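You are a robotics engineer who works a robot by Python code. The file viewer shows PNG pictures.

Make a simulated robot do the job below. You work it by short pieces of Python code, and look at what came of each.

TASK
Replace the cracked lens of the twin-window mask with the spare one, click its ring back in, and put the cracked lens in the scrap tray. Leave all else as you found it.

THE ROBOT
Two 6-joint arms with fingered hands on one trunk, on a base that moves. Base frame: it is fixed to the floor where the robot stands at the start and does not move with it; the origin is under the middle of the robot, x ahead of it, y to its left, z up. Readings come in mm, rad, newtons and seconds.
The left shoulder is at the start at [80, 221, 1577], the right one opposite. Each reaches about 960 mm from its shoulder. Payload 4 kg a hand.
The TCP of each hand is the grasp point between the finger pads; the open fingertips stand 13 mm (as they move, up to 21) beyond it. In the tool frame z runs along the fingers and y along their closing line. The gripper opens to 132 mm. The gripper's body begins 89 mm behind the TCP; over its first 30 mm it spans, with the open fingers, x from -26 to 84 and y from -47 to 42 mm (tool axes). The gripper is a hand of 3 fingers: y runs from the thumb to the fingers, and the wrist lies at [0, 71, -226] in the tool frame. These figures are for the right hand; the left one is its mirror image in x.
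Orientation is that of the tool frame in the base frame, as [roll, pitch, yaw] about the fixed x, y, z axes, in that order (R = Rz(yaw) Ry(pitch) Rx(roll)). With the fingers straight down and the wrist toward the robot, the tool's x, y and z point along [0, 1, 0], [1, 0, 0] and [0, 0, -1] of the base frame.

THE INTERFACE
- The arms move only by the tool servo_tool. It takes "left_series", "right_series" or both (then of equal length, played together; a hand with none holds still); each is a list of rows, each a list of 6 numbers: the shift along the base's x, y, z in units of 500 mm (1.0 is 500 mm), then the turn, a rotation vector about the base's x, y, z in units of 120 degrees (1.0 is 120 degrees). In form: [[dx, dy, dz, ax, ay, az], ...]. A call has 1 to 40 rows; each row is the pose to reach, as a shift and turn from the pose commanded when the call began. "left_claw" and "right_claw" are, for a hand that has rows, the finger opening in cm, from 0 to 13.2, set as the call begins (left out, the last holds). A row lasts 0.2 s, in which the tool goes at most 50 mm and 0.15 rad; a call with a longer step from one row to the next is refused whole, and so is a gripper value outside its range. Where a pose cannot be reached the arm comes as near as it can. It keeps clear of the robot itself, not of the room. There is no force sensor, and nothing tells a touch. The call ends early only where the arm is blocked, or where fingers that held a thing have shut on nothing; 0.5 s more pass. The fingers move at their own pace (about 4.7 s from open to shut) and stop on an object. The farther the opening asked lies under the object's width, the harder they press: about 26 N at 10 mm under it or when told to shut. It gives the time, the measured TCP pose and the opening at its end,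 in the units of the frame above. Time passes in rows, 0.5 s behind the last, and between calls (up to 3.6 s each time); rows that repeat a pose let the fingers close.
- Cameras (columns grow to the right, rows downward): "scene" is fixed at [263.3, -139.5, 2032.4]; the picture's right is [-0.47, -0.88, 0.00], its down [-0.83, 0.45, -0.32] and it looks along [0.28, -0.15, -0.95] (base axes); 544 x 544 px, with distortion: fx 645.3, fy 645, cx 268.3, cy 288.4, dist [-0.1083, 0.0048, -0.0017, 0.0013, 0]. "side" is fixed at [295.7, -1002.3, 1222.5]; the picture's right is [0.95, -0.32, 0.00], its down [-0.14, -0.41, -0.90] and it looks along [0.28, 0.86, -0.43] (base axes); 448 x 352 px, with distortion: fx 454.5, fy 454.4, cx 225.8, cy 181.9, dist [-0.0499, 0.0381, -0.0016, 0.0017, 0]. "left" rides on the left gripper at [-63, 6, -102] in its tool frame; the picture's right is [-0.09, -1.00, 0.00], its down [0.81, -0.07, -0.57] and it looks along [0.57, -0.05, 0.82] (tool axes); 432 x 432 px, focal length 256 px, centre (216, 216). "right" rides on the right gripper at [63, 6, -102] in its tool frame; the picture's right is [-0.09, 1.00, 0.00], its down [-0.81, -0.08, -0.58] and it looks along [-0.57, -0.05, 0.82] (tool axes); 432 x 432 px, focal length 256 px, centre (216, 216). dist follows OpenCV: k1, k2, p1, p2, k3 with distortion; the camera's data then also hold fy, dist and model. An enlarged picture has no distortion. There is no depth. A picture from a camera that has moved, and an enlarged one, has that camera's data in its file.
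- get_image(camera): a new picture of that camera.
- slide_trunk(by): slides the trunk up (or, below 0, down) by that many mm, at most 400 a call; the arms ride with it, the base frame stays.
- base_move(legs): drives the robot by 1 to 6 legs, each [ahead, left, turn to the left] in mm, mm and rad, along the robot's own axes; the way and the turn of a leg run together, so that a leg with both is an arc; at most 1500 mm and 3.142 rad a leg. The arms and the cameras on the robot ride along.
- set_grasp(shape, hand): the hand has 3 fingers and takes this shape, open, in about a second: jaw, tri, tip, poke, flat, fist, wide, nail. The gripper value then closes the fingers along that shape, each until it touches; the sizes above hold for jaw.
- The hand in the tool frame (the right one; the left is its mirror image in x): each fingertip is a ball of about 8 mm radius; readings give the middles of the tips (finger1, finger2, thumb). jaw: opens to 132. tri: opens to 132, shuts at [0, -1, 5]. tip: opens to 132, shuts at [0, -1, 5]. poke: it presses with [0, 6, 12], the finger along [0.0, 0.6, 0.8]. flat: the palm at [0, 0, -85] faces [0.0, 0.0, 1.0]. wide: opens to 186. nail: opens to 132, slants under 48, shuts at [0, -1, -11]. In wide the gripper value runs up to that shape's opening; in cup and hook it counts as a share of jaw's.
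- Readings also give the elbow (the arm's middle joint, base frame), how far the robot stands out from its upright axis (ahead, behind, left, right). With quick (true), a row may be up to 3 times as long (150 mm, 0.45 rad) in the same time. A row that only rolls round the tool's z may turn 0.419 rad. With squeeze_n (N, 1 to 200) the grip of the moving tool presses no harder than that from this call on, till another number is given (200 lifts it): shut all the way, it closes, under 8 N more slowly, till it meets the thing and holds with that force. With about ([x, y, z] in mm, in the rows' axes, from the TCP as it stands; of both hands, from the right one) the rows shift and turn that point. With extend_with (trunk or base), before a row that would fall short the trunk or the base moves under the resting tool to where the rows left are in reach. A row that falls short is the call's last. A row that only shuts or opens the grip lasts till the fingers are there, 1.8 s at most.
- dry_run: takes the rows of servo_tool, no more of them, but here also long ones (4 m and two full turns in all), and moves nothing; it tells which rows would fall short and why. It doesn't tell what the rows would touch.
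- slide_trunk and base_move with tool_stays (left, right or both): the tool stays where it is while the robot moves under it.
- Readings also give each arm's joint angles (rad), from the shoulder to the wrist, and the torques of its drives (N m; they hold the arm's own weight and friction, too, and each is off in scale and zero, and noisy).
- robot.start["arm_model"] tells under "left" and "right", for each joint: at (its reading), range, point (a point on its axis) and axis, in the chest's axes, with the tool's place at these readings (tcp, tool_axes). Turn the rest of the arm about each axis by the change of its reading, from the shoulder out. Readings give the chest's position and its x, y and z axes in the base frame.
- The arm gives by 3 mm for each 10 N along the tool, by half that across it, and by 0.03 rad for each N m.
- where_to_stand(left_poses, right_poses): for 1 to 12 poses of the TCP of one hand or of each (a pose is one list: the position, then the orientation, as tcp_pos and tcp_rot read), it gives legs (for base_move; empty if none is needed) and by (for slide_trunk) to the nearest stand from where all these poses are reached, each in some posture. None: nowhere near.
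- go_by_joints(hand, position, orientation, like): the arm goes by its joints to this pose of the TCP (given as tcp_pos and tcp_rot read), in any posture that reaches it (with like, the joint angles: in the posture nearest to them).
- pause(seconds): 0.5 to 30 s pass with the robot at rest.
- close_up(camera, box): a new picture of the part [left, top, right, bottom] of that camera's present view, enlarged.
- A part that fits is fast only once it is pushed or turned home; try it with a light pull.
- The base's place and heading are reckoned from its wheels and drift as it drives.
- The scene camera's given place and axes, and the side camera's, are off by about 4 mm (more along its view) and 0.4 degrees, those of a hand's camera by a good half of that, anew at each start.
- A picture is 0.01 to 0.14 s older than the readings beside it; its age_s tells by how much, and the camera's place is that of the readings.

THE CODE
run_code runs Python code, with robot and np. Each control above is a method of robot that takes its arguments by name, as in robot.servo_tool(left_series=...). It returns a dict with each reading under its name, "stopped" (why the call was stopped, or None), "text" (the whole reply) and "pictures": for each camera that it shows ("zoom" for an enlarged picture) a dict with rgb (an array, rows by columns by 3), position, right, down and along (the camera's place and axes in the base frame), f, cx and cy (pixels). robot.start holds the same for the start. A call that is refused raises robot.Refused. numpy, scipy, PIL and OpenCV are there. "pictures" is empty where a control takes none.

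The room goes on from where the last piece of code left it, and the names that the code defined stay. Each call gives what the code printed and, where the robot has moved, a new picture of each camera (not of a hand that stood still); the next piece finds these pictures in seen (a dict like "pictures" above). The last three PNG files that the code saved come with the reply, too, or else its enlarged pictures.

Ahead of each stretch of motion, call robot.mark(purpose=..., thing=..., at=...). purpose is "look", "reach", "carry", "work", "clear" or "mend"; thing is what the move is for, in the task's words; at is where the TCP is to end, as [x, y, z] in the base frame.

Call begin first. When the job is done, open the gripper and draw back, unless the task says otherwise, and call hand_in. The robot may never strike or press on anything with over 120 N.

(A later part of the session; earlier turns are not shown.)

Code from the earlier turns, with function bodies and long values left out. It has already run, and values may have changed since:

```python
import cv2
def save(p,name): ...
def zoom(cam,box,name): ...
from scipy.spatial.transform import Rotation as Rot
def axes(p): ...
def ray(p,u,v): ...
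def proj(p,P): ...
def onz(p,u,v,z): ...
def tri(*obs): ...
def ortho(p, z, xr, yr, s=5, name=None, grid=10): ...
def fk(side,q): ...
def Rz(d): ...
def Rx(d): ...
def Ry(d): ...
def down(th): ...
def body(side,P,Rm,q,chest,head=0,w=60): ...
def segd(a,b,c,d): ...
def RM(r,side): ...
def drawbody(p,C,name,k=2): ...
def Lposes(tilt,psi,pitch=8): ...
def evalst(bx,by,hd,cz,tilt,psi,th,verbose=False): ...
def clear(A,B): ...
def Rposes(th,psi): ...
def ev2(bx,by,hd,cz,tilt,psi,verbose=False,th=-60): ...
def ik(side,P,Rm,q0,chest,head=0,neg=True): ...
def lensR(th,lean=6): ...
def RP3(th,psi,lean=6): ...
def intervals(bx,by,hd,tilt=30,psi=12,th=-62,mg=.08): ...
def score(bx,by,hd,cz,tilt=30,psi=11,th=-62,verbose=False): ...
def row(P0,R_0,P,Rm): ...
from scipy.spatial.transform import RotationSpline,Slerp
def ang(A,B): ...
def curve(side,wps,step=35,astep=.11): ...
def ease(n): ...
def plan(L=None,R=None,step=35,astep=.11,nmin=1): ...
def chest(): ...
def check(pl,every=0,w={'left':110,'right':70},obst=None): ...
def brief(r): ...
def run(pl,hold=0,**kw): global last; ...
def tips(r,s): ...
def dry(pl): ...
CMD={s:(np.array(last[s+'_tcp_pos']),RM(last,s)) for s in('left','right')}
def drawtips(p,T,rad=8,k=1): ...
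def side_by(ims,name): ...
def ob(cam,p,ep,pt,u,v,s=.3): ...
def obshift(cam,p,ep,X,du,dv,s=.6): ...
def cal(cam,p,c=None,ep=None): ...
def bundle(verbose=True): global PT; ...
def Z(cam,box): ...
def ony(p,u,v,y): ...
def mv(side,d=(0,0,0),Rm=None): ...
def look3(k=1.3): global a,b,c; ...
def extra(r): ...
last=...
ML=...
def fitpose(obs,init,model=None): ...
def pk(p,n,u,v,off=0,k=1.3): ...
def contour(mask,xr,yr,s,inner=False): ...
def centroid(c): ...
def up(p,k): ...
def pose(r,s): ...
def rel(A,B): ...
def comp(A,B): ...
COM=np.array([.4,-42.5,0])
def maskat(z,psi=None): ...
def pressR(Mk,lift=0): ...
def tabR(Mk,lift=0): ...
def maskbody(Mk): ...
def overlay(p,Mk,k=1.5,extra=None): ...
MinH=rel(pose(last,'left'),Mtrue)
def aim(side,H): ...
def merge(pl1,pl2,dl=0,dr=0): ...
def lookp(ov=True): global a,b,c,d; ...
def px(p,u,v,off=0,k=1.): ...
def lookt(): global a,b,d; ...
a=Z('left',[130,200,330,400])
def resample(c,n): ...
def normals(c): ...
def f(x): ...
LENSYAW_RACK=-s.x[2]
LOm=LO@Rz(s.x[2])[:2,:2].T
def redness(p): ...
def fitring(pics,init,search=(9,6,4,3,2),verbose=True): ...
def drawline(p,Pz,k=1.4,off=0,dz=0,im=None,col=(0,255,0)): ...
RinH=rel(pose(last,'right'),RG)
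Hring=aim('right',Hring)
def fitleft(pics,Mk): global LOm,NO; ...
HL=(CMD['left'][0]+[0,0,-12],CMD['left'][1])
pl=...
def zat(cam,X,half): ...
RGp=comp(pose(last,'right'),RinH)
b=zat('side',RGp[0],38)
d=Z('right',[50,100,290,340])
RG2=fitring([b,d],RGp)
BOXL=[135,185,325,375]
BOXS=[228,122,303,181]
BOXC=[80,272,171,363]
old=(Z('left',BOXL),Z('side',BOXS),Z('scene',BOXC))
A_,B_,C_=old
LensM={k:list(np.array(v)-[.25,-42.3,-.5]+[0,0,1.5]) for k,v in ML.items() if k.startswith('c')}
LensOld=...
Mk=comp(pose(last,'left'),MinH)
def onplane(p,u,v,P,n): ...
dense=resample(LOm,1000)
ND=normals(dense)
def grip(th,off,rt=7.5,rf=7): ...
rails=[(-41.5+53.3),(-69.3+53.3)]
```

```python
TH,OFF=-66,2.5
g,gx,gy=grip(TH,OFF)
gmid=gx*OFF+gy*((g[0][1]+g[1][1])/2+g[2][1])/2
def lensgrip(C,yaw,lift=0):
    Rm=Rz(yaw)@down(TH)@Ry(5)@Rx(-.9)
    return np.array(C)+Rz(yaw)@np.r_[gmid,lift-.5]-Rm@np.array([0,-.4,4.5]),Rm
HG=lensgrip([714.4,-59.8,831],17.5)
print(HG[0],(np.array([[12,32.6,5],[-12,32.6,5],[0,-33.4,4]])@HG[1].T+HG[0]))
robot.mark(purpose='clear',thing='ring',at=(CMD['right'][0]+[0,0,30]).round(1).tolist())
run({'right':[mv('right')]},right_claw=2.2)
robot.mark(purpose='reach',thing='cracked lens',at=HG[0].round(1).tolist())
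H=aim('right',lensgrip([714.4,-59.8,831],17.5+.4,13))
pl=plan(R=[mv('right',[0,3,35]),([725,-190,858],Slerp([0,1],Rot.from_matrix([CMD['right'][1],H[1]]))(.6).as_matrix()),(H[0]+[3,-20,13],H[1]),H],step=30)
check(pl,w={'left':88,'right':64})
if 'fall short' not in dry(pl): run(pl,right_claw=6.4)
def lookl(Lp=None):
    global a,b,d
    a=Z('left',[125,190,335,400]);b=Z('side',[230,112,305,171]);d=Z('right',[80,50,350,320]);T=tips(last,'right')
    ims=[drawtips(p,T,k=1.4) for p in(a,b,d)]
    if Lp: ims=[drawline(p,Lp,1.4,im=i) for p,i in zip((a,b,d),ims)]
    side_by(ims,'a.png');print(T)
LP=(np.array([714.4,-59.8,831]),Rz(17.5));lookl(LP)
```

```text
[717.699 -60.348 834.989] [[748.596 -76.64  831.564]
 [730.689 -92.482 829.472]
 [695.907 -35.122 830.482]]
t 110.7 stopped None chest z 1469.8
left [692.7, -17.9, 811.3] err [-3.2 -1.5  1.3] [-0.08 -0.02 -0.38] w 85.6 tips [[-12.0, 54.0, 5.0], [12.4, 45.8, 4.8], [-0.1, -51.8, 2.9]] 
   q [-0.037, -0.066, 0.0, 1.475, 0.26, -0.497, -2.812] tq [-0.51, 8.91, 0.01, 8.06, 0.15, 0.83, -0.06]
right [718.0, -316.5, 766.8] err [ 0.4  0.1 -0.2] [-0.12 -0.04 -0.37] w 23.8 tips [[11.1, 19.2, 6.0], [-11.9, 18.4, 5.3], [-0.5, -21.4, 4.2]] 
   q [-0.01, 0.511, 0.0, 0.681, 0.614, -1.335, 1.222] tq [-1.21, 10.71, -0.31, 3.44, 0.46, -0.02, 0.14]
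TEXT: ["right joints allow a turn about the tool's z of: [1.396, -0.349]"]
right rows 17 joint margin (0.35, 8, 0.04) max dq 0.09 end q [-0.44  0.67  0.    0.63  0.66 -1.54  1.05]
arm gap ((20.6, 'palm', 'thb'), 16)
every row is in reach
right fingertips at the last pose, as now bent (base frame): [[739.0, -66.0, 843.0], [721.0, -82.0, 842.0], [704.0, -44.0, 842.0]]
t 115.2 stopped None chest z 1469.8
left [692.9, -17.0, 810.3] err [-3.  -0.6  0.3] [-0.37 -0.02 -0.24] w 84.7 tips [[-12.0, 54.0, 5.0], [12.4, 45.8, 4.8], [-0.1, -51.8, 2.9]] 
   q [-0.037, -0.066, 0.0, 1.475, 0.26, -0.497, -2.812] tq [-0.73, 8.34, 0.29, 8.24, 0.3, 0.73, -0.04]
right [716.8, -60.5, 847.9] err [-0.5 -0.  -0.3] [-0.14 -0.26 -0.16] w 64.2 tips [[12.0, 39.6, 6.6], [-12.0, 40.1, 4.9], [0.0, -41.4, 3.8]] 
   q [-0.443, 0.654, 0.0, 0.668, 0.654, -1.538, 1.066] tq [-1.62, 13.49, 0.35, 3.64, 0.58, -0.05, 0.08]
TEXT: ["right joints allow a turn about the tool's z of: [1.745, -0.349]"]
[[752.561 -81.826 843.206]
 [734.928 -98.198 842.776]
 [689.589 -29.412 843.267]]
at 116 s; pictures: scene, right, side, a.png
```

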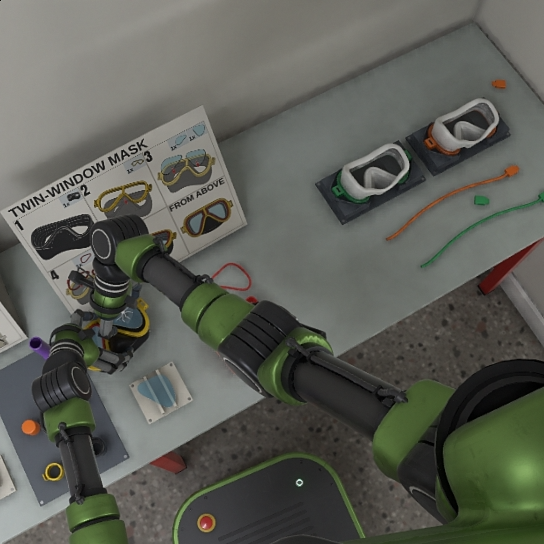

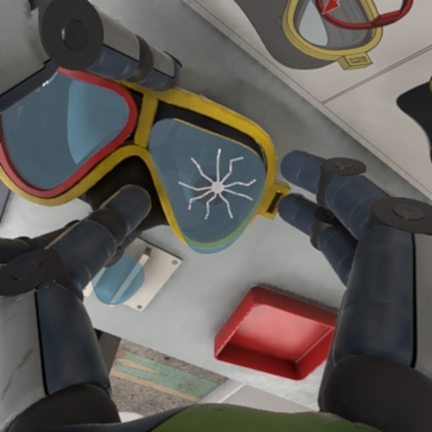

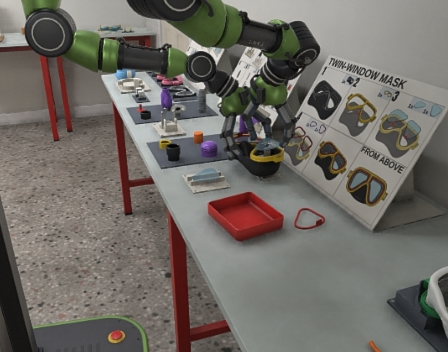

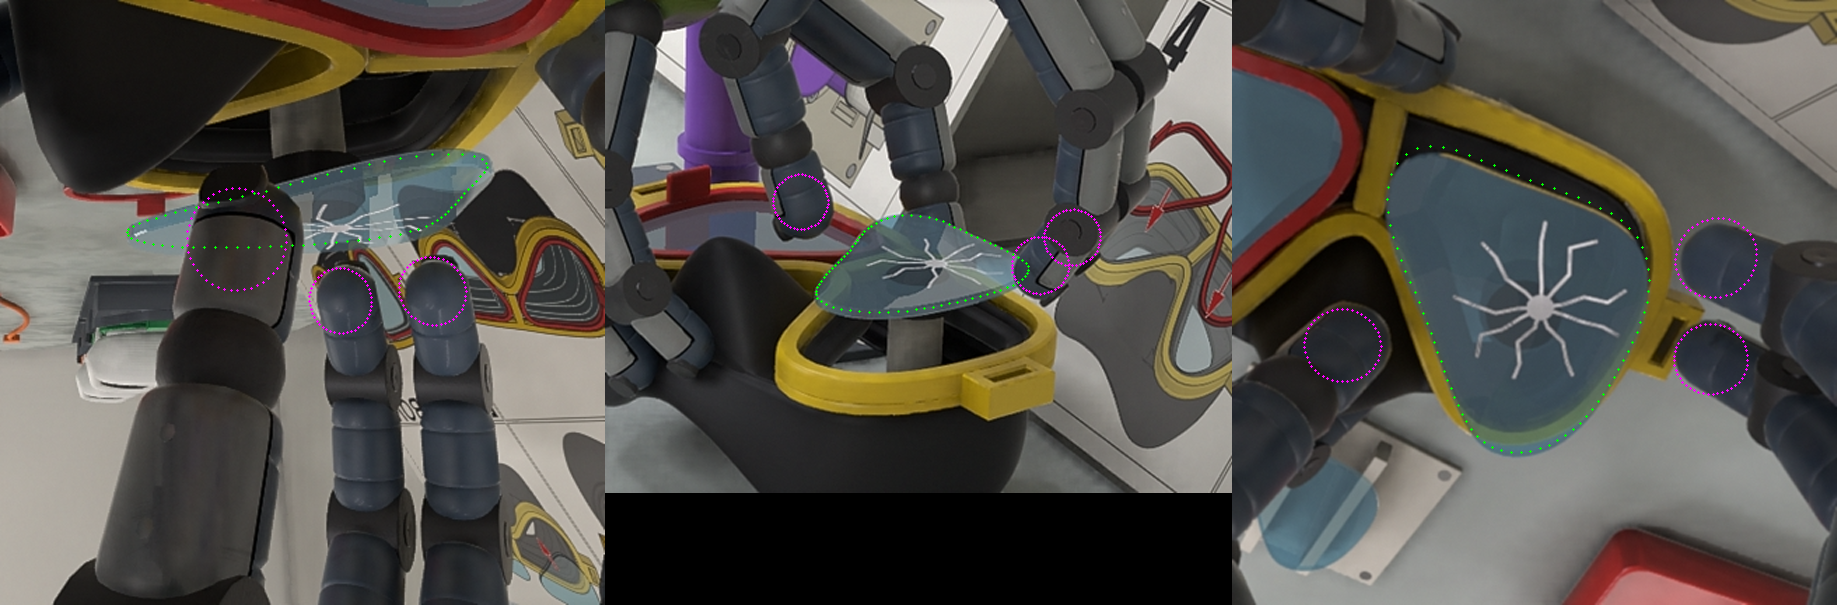

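```python
run(plan(R=[mv('right',-.7*CMD['right'][1][:,0]+[0,0,-12.2])],step=5))
print(tips(last,'right'))
run({'right':[mv('right')]},hold=1,right_claw=0,squeeze_n=7.5)
lookl(LP);old_grip=(a,b,d);st_oldgrip=last
```

```text
t 118.6 stopped None chest z 1469.8
left [692.9, -17.0, 810.2] err [-3.  -0.6  0.2] [-0.25 -0.05 -0.44] w 84.7 tips [[-12.0, 54.0, 5.0], [12.4, 45.8, 4.8], [-0.1, -51.8, 2.9]] 
   q [-0.037, -0.066, 0.0, 1.475, 0.26, -0.497, -2.812] tq [-0.88, 8.33, 0.13, 8.33, 0.36, 0.97, -0.04]
right [718.1, -60.6, 836.0] err [1.3 0.3 0. ] [-0.07 -0.35 -0.16] w 63.6 tips [[12.0, 39.6, 6.6], [-12.0, 40.1, 4.9], [0.0, -41.4, 3.8]] 
   q [-0.442, 0.677, 0.0, 0.592, 0.656, -1.496, 1.033] tq [-1.05, 13.46, -0.13, 3.38, 0.55, -0.06, 0.06]
TEXT: ["right joints allow a turn about the tool's z of: [1.745, -0.175]"]
[[753.868 -81.92  831.331]
 [736.236 -98.291 830.853]
 [690.896 -29.506 831.368]]
t 120.4 stopped None chest z 1469.8
left [692.9, -17.1, 810.3] err [-3.  -0.7  0.3] [-0.27  0.05 -0.38] w 84.7 tips [[-12.0, 54.0, 5.0], [12.4, 45.8, 4.8], [-0.1, -51.8, 2.9]] 
   q [-0.037, -0.066, 0.0, 1.475, 0.26, -0.497, -2.812] tq [-0.43, 8.81, 0.62, 8.05, 0.2, 0.71, -0.08]
right [717.8, -60.6, 835.8] err [ 1.   0.3 -0.2] [-0.07 -0.35 -0.16] w 48.1 tips [[11.5, 33.0, 5.6], [-11.9, 31.4, 4.5], [0.1, -31.9, 3.2]] 
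   q [-0.443, 0.677, 0.0, 0.59, 0.656, -1.494, 1.033] tq [-1.23, 13.74, 0.21, 3.43, 0.47, -0.16, 0.05]
TEXT: ["right joints allow a turn about the tool's z of: [1.745, -0.175]"]
[[748.729 -77.367 831.946]
 [730.196 -91.744 830.882]
 [696.935 -36.562 831.969]]
at 121 s; pictures: scene, right, side, a.png
```

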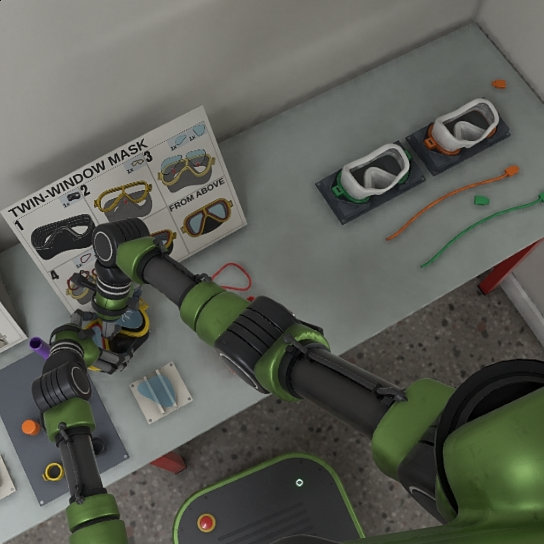

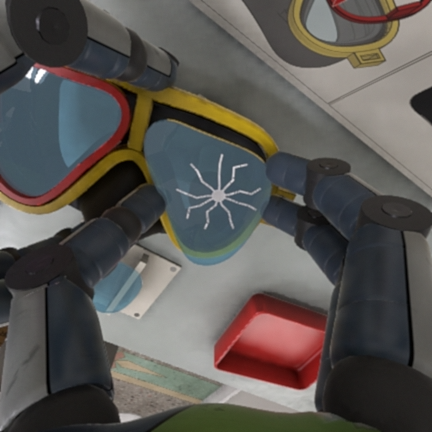

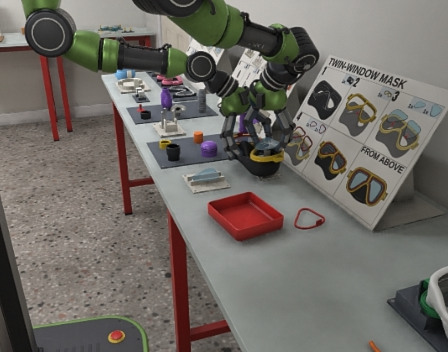

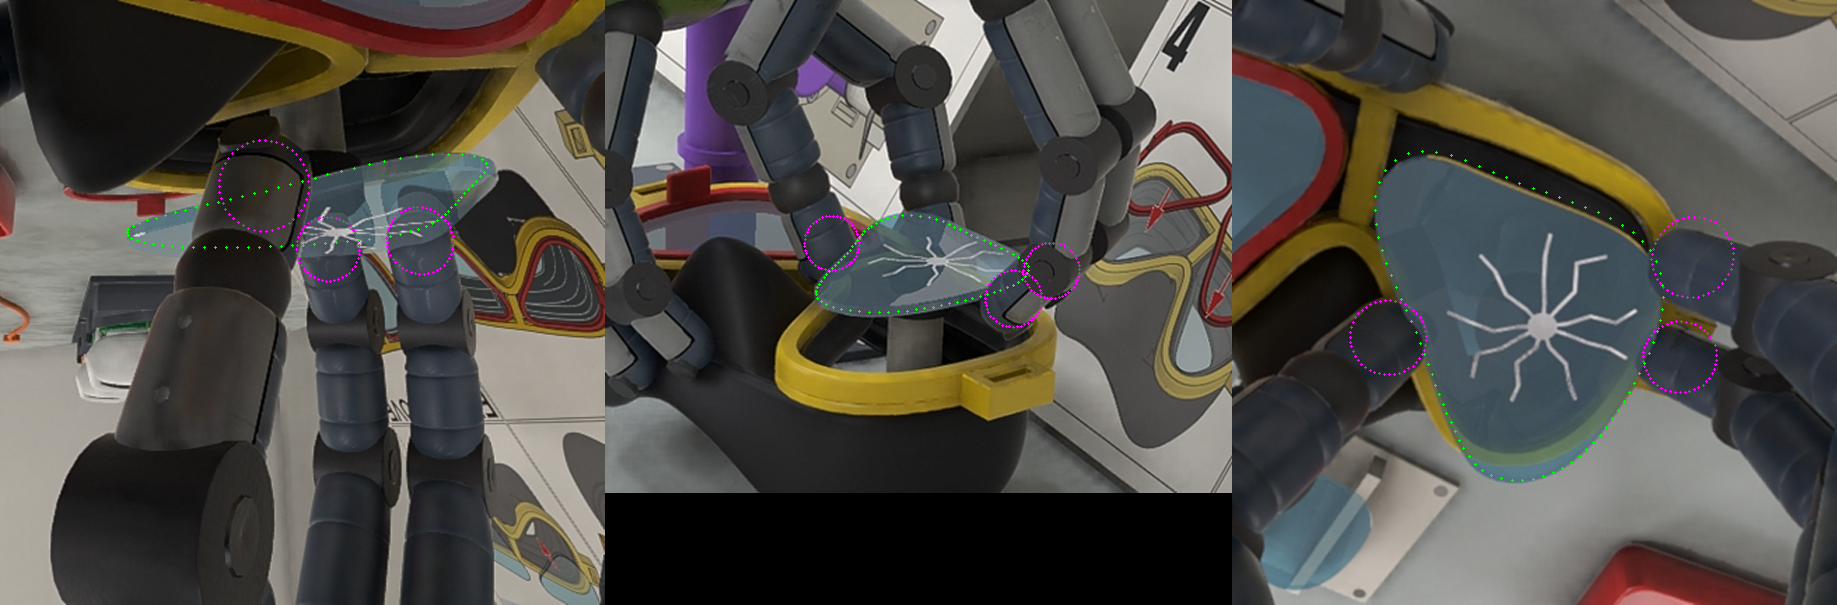

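```python
Rt=down(-52)@Ry(11)
Pt=np.array([584,-256.5,769.5])-3*Rt[:,1]+[2,2,0]
Ht=aim('right',(Pt,Rt))
robot.mark(purpose='carry',thing='cracked lens',at=Pt.round(1).tolist())
pl=plan(R=[mv('right',[2,-4,16]),([690,-150,850],CMD['right'][1]),(Ht[0]+[6,6,42],Ht[1]),Ht],step=24)
check(pl,w={'left':88,'right':50})
if 'fall short' not in dry(pl): run(pl)
b=Z('side',[200,170,300,250]);d=Z('right',[30,30,400,400]);side_by([up(b,2),up(d,1.6)],'a.png');print(tips(last,'right'))
```

```text
right rows 21 joint margin (0.18, 12, 0.07) max dq 0.08 end q [-0.06  0.07  0.    1.28  0.64 -1.71  0.78]
arm gap ((24.3, 'palm', 'thb'), 0)
every row is in reach
right fingertips at the last pose, as now bent (base frame): [[613.0, -270.0, 767.0], [593.0, -283.0, 762.0], [564.0, -226.0, 765.0]]
t 126.5 stopped None chest z 1470.0
left [693.8, -17.5, 811.9] err [-2.1 -1.1  1.9] [-0.32 -0.01 -0.41] w 85.2 tips [[-12.0, 54.0, 5.0], [12.4, 45.8, 4.8], [-0.1, -51.8, 2.9]] 
   q [-0.037, -0.065, 0.0, 1.471, 0.26, -0.496, -2.812] tq [-0.22, 9.28, 0.35, 8.03, 0.18, 0.77, -0.03]
right [583.1, -253.1, 769.8] err [-0.1 -0.6  0.1] [-0.25 -0.19 -0.25] w 48.1 tips [[11.5, 33.0, 5.6], [-12.0, 30.4, 5.6], [0.3, -33.2, 3.5]] 
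   q [-0.063, 0.072, 0.0, 1.299, 0.634, -1.705, 0.792] tq [-1.0, 5.03, -0.2, 3.13, 0.59, 0.0, 0.02]
TEXT: ["right joints allow a turn about the tool's z of: [1.92, -4.014]"]
[[ 613.086 -271.639  766.679]
 [ 593.271 -283.727  762.18 ]
 [ 563.545 -226.276  766.239]]
at 127 s; pictures: scene, right, side, a.png
```

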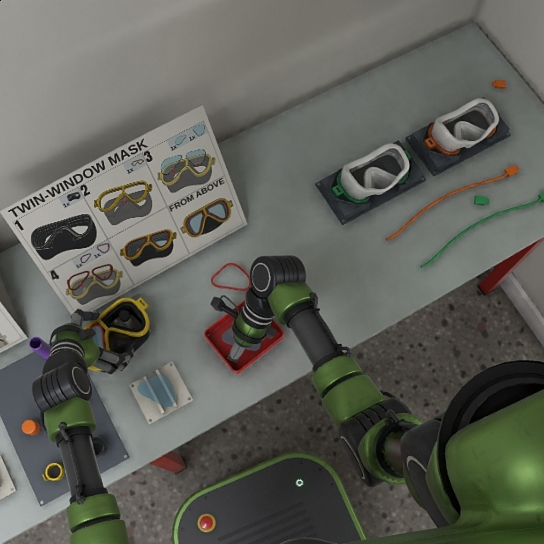

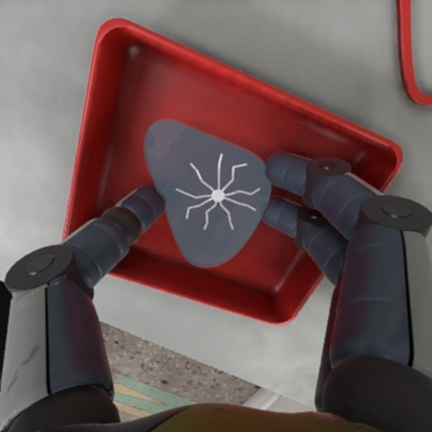

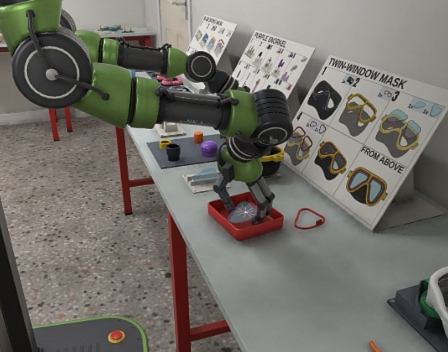

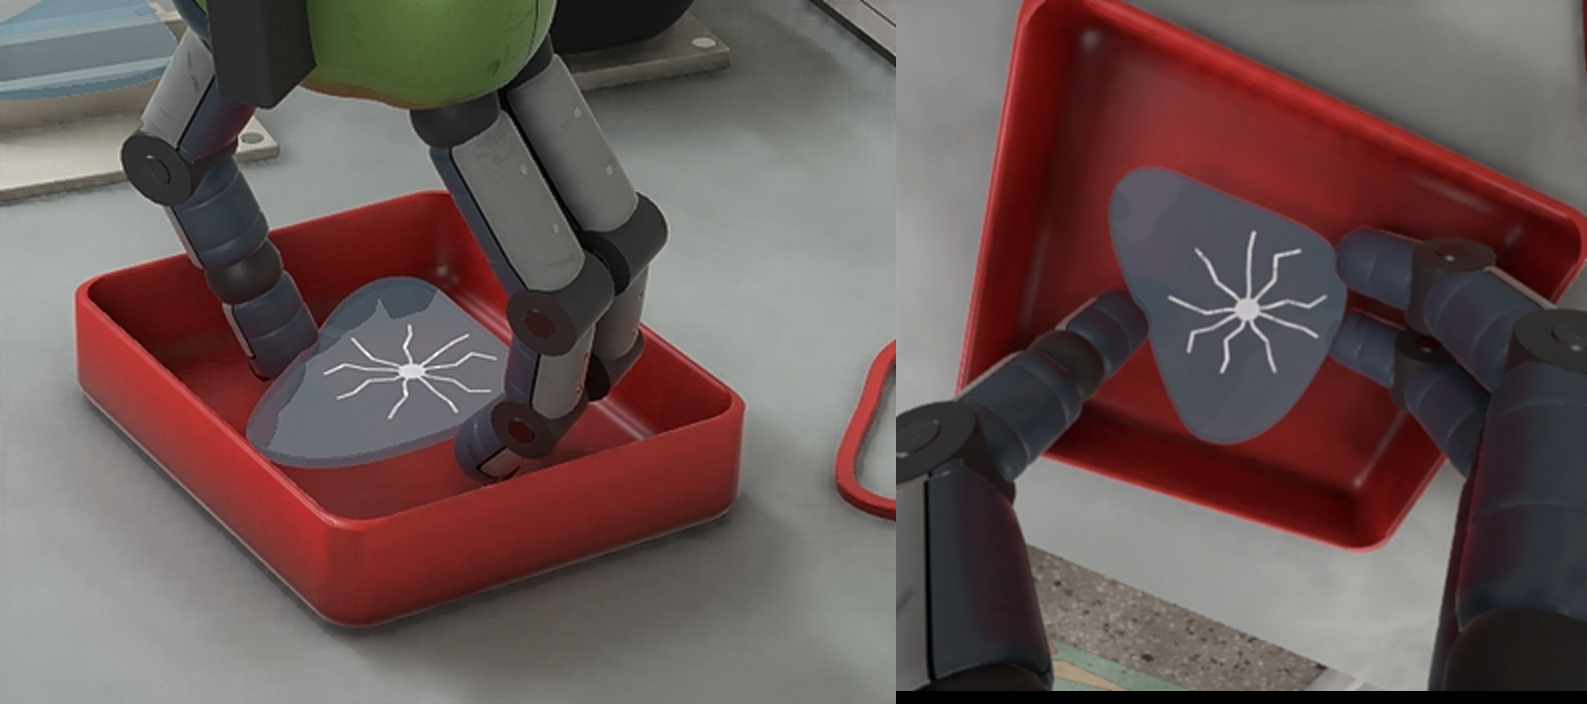

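```python
emp=Z('scene',BOXC);im=np.clip((np.asarray(emp['rgb']).astype(float)/255)**.5*255,0,255).astype(np.uint8);side_by([cv2.resize(im,None,fx=1.8,fy=1.8,interpolation=cv2.INTER_CUBIC)],'b.png')
robot.mark(purpose='clear',thing='cracked lens',at=(CMD['right'][0]+[0,0,35]).round(1).tolist())
run({'right':[mv('right',[0,0,-1])]},right_claw=6.0)
SP=(np.array([561.3,-53.0,766.0]),Rz(LENSYAW_RACK))
H=aim('right',lensgrip(SP[0],LENSYAW_RACK+.3,13))
pl=plan(R=[mv('right',[-3,0,36]),([560,-165,808],H[1]),(H[0]+[-6,-14,8],H[1]),H],step=26)
check(pl,w={'left':88,'right':62})
BL=body('left',*pose(last,'left'),last['left_joint angles'],*chest(),88)
print([clear(BL,body('right',*r_,None,0,0,62))[0] for r_ in pl['right']],clear(BL,body('right',*lensgrip(SP[0],LENSYAW_RACK),None,0,0,62)))
q=Z('scene',[20,285,200,465]);drawbody(q,BL+body('right',*H,None,0,0,62)[2:4],'a.png',2)
```

```text
t 129.7 stopped None chest z 1469.9
left [693.8, -17.3, 811.9] err [-2.1 -0.9  1.9] [-0.26  0.   -0.24] w 85.2 tips [[-12.0, 54.0, 5.0], [12.4, 45.8, 4.8], [-0.1, -51.8, 2.9]] 
   q [-0.037, -0.065, 0.0, 1.471, 0.26, -0.497, -2.812] tq [-0.6, 8.56, 0.41, 8.16, 0.2, 0.77, 0.02]
right [583.2, -252.5, 769.6] err [ 0.  -0.   0.9] [-0.09 -0.22 -0.28] w 55.2 tips [[12.7, 37.4, 4.7], [-11.3, 32.3, 4.2], [0.5, -36.8, 4.0]] 
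   q [-0.063, 0.07, 0.0, 1.297, 0.635, -1.703, 0.791] tq [-1.09, 6.0, 0.18, 3.37, 0.27, 0.23, 0.11]
TEXT: ["right joints allow a turn about the tool's z of: [1.92, -4.014]"]
right rows 16 joint margin (0.21, 3, 0.03) max dq 0.13 end q [-0.57  0.16  0.    1.24  0.7  -1.35  1.42]
arm gap ((13.0, 'f1b', 'cam'), 15)
every row is in reach
right fingertips at the last pose, as now bent (base frame): [[592.0, -83.0, 778.0], [570.0, -92.0, 776.0], [548.0, -19.0, 777.0]]
[175.2, 179.1, 178.2, 178.1, 169.0, 152.3, 133.5, 117.2, 100.6, 81.8, 62.6, 44.8, 30.4, 20.7, 13.8, 10.6] (5.3, 'f1b', 'cam')
at 130 s; pictures: scene, right, side, b.png, a.png
```

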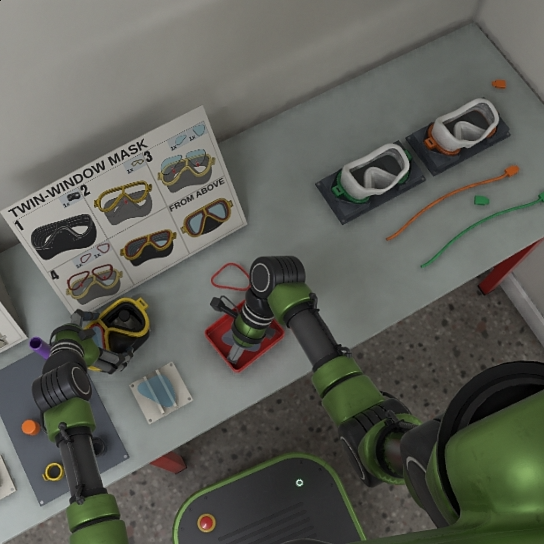

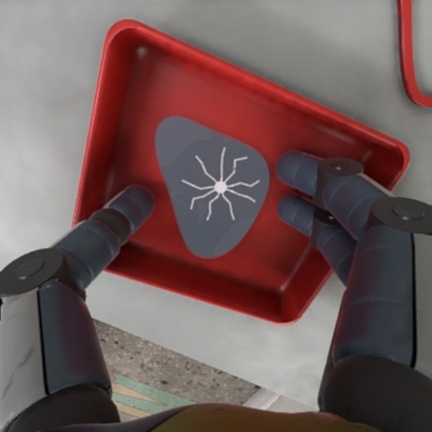

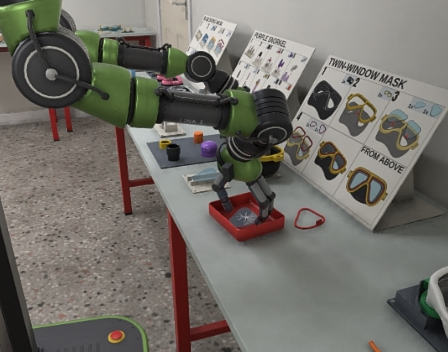

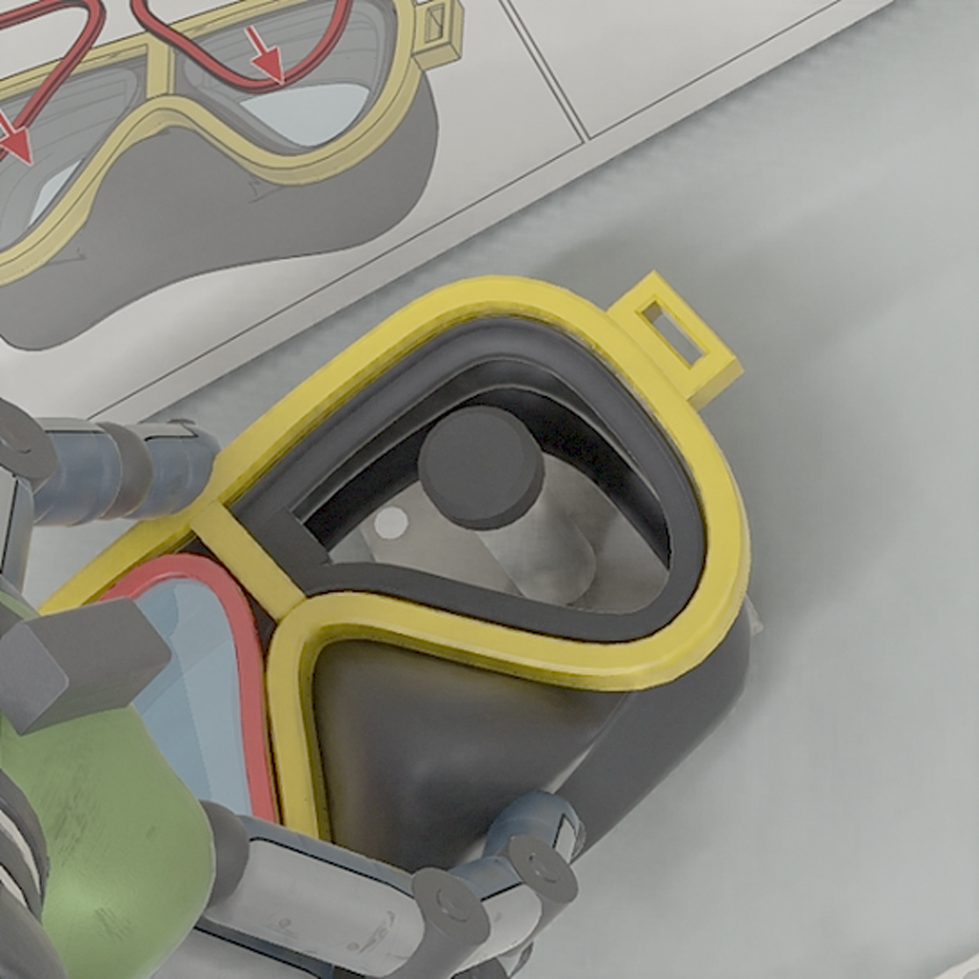

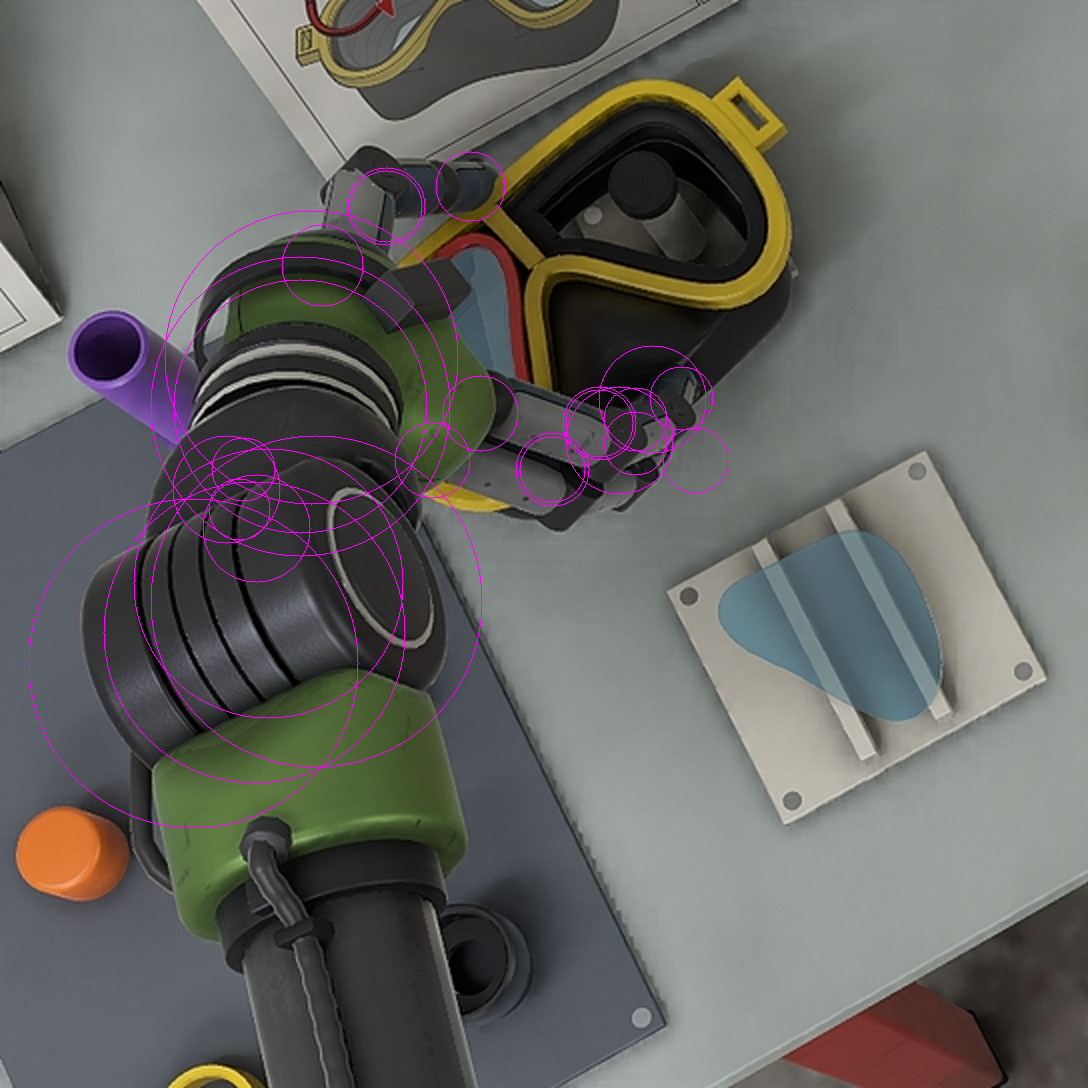

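```python
def lensgrip(C,yaw,lift=0):
    Rm=Rz(yaw)@down(TH)@Ry(6.5)@Rx(-.9)
    return np.array(C)+Rz(yaw)@np.r_[gmid,lift-.5]-Rm@np.array([0,-.4,4.5]),Rm
H=aim('right',lensgrip(SP[0]+[-.7,-.3,0],LENSYAW_RACK+.3,14))
robot.mark(purpose='reach',thing='spare lens',at=lensgrip(SP[0],LENSYAW_RACK)[0].round(1).tolist())
pl=plan(R=[mv('right',[-3,0,36]),([560,-165,808],H[1]),(H[0]+[-6,-14,8],H[1]),H],step=24)
if 'fall short' not in dry(pl): run(pl,right_claw=6.4)
def lookr(Lp):
    global b,d
    b=Z('side',[168,143,243,202]);b2=Z('side',[175,80,275,160]);d=Z('right',[80,50,350,320]);T=tips(last,'right')
    side_by([drawline(b,Lp,1.4,im=drawtips(b,T,k=1.4)),up(b2,1.4),drawline(d,Lp,1.4,im=drawtips(d,T,k=1.4))],'a.png');print(T)
lookr(SP)
```

```text
t 134.5 stopped None chest z 1470.4
left [694.0, -17.1, 811.8] err [-1.9 -0.7  1.8] [-0.26  0.   -0.24] w 85.2 tips [[-12.0, 54.0, 5.0], [12.4, 45.8, 4.8], [-0.1, -51.8, 2.9]] 
   q [-0.037, -0.065, 0.0, 1.473, 0.26, -0.497, -2.812] tq [-0.68, 8.39, 0.45, 8.44, 0.22, 0.76, -0.1]
right [562.4, -53.3, 782.9] err [-1.1  1.4 -0.1] [-0.16  0.21 -0.21] w 63.9 tips [[11.7, 40.0, 5.2], [-12.3, 41.0, 5.7], [-0.1, -40.7, 3.8]] 
   q [-0.583, 0.136, 0.0, 1.265, 0.7, -1.326, 1.426] tq [-1.53, 7.96, 0.57, 4.19, 0.55, 0.2, 0.1]
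TEXT: ["right joints allow a turn about the tool's z of: [1.222, -1.92]"]
[[590.689 -84.174 779.664]
 [569.67  -95.394 776.573]
 [545.149 -16.511 778.441]]
at 135 s; pictures: scene, right, side, a.png
```

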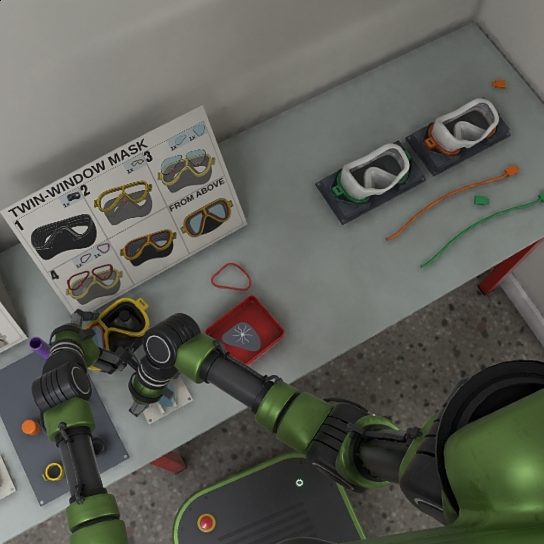

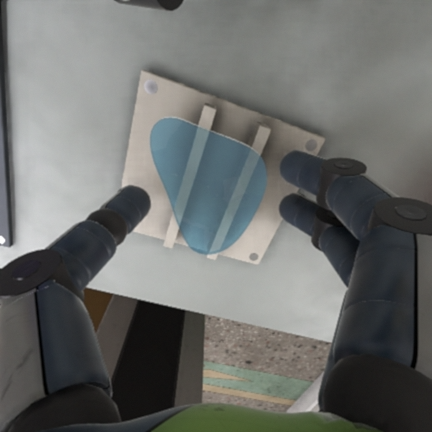

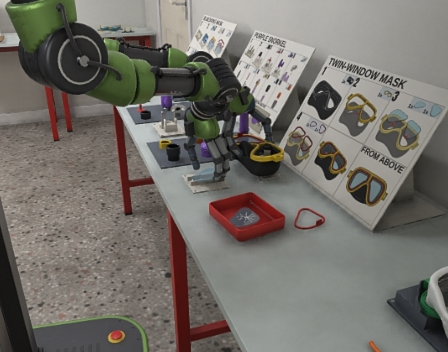

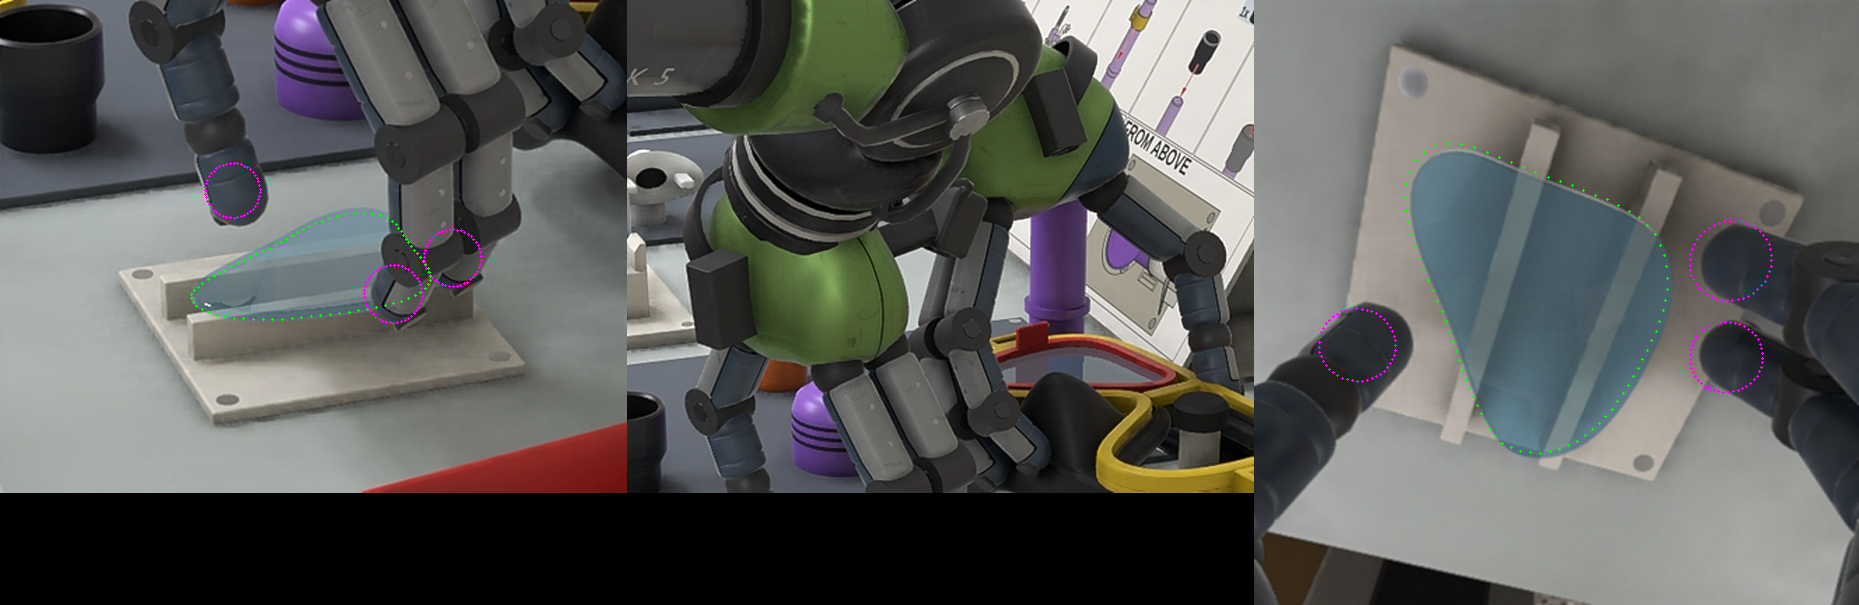

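```python
H=aim('right',lensgrip(SP[0]+[-.6,-.6,0],LENSYAW_RACK+.3,.6))
run(plan(R=[H],step=5));print(tips(last,'right'))
if np.linalg.norm(pose(last,'right')[0]-CMD['right'][0])<3.5:
    run({'right':[mv('right')]},hold=1,right_claw=0,squeeze_n=7.5)
lookr(SP);st_sp=last;sp_grip=d
```

```text
t 138.3 stopped None chest z 1470.4
left [693.9, -17.1, 811.8] err [-2.  -0.7  1.8] [-0.26  0.   -0.35] w 85.2 tips [[-12.0, 54.0, 5.0], [12.4, 45.8, 4.8], [-0.1, -51.8, 2.9]] 
   q [-0.037, -0.065, 0.0, 1.473, 0.26, -0.497, -2.812] tq [-0.43, 8.41, 0.16, 8.04, 0.21, 0.82, -0.03]
right [564.3, -56.6, 770.5] err [-0.4 -0.1 -0.2] [-0.03  0.21 -0.2 ] w 63.9 tips [[11.7, 40.0, 5.2], [-12.3, 41.0, 5.7], [-0.1, -40.7, 3.8]] 
   q [-0.578, 0.147, 0.0, 1.215, 0.707, -1.299, 1.395] tq [-1.1, 8.14, 0.16, 3.82, 0.52, 0.12, 0.08]
TEXT: ["right joints allow a turn about the tool's z of: [1.222, -1.92]"]
[[592.596 -87.46  767.197]
 [571.579 -98.678 764.079]
 [547.041 -19.804 766.122]]
t 140.1 stopped None chest z 1470.4
left [694.0, -17.1, 811.8] err [-1.9 -0.7  1.8] [-0.26  0.   -0.35] w 85.2 tips [[-12.0, 54.0, 5.0], [12.4, 45.8, 4.8], [-0.1, -51.8, 2.9]] 
   q [-0.037, -0.065, 0.0, 1.473, 0.26, -0.497, -2.812] tq [-0.94, 8.39, 0.09, 8.12, 0.18, 0.79, -0.03]
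right [564.3, -56.6, 770.3] err [-0.4 -0.1 -0.4] [-0.13  0.16 -0.21] w 47.1 tips [[12.2, 33.0, 4.7], [-11.8, 30.0, 5.1], [-0.7, -31.9, 4.2]] 
   q [-0.578, 0.147, 0.0, 1.215, 0.707, -1.299, 1.395] tq [-1.33, 8.03, -0.21, 4.06, 0.53, 0.11, 0.08]
TEXT: ["right joints allow a turn about the tool's z of: [1.222, -1.92]"]
[[589.967 -80.96  767.513]
 [567.214 -88.574 764.431]
 [550.355 -27.991 765.523]]
at 141 s; pictures: scene, right, side, a.png
```

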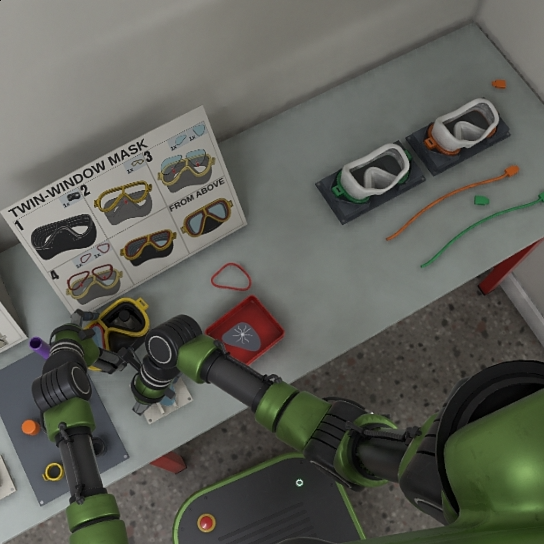

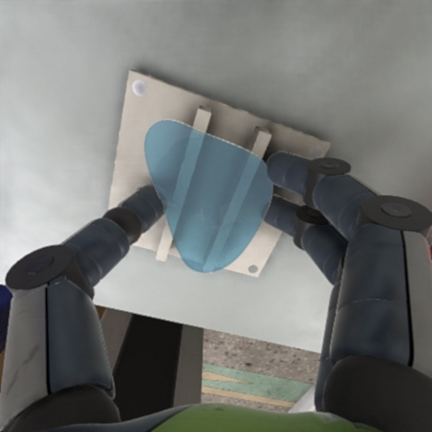

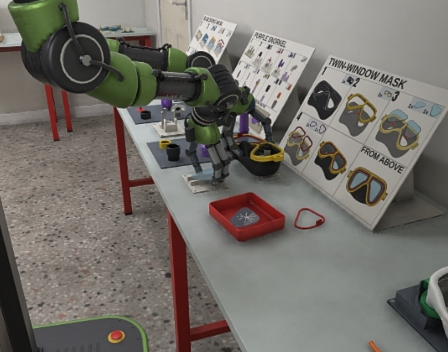

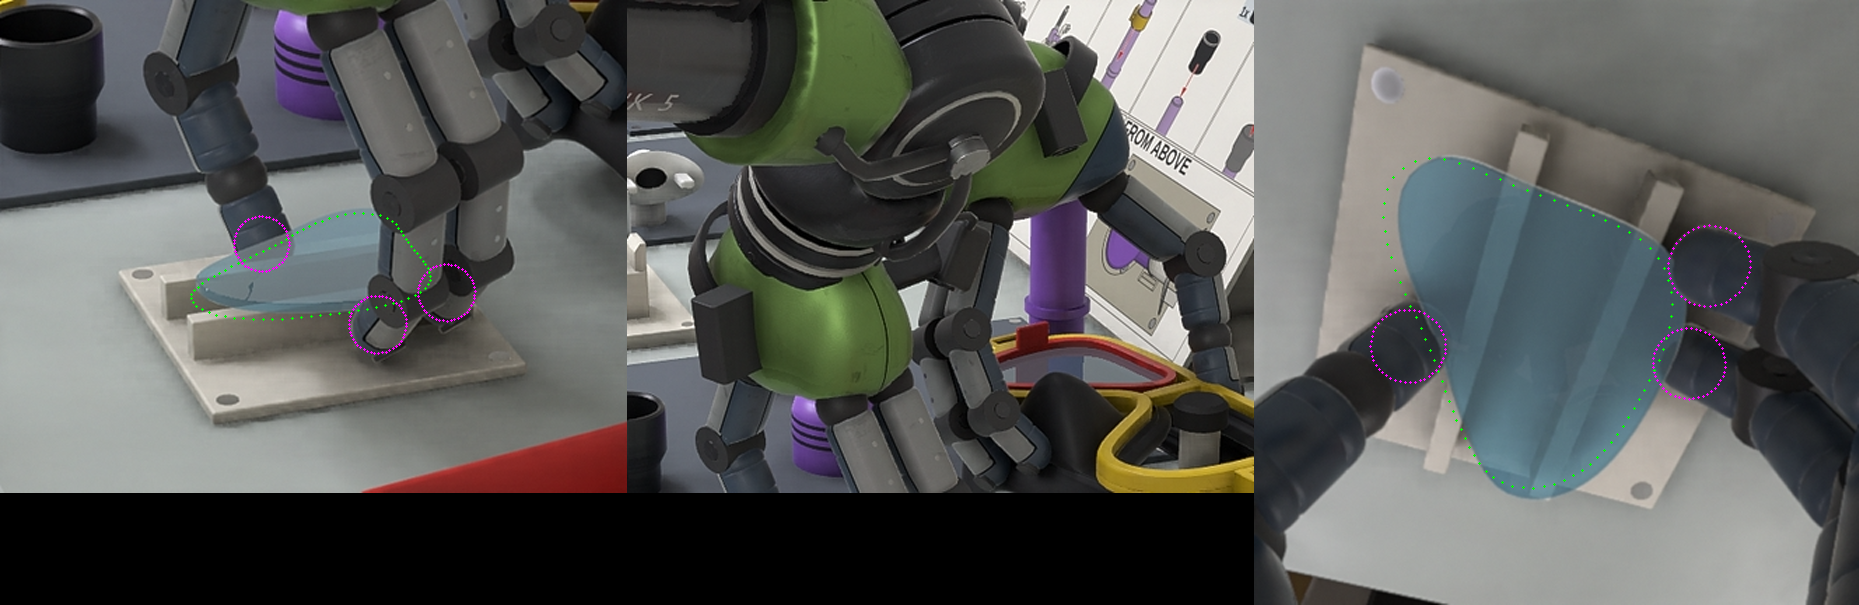

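```python
H=aim('right',lensgrip([713.8,-59.8,831],16.2,10))
robot.mark(purpose='carry',thing='spare lens',at=(H[0]-[0,0,10]).round(1).tolist())
pl=plan(R=[mv('right',[-3,-4,14]),([565,-105,820],CMD['right'][1]),([650,-140,856],Slerp([0,1],Rot.from_matrix([CMD['right'][1],H[1]]))(.4).as_matrix()),(H[0]+[0,-22,9],H[1]),H],step=22)
check(pl,w={'left':88,'right':48})
print([clear(BL,body('right',*r_,None,0,0,48))[0] for r_ in pl['right']])
if 'fall short' not in dry(pl): run(pl)
SinH=rel(pose(st_sp,'right'),(SP[0]+[.5,-1.8,1],SP[1]@Ry(3)))
LP=comp(pose(last,'right'),SinH);lookl(LP)
side_by([up(a,2),up(b,2)],'b.png');side_by([up(d,2)],'c.png')
```

```text
right rows 21 joint margin (0.32, 11, 0.06) max dq 0.12 end q [-0.43  0.64  0.    0.68  0.67 -1.51  1.06]
arm gap ((14.0, 'f1b', 'cam'), 0)
every row is in reach
right fingertips at the last pose, as now bent (base frame): [[748.0, -77.0, 842.0], [728.0, -90.0, 839.0], [697.0, -35.0, 840.0]]
[11.5, 15.1, 20.5, 29.5, 44.3, 60.1, 72.4, 75.3, 69.9, 65.1, 62.7, 61.9, 59.2, 53.7, 48.9, 46.3, 44.0, 38.0, 30.8, 26.0, 23.5]
t 146.0 stopped None chest z 1470.3
left [694.0, -17.0, 811.8] err [-1.9 -0.6  1.8] [-0.38  0.03 -0.21] w 85.2 tips [[-12.0, 54.0, 5.0], [12.4, 45.8, 4.8], [-0.1, -51.8, 2.9]] 
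   q [-0.037, -0.066, 0.0, 1.475, 0.26, -0.497, -2.812] tq [-0.66, 8.66, 0.45, 8.39, 0.14, 0.78, -0.06]
right [718.8, -58.4, 845.2] err [ 1.4  2.  -0.2] [ 0.03 -0.02 -0.55] w 47.1 tips [[12.2, 33.0, 4.7], [-11.8, 30.0, 5.1], [-0.7, -31.9, 4.2]] 
   q [-0.438, 0.623, 0.0, 0.716, 0.674, -1.518, 1.084] tq [-1.37, 13.49, 0.14, 3.92, 0.54, 0.02, 0.11]
TEXT: ["right joints allow a turn about the tool's z of: [1.571, -0.524]"]
[[749.6   -75.825 842.43 ]
 [729.37  -88.702 839.256]
 [698.365 -33.994 840.454]]
at 146 s; pictures: scene, right, side, a.png, b.png, c.png
```

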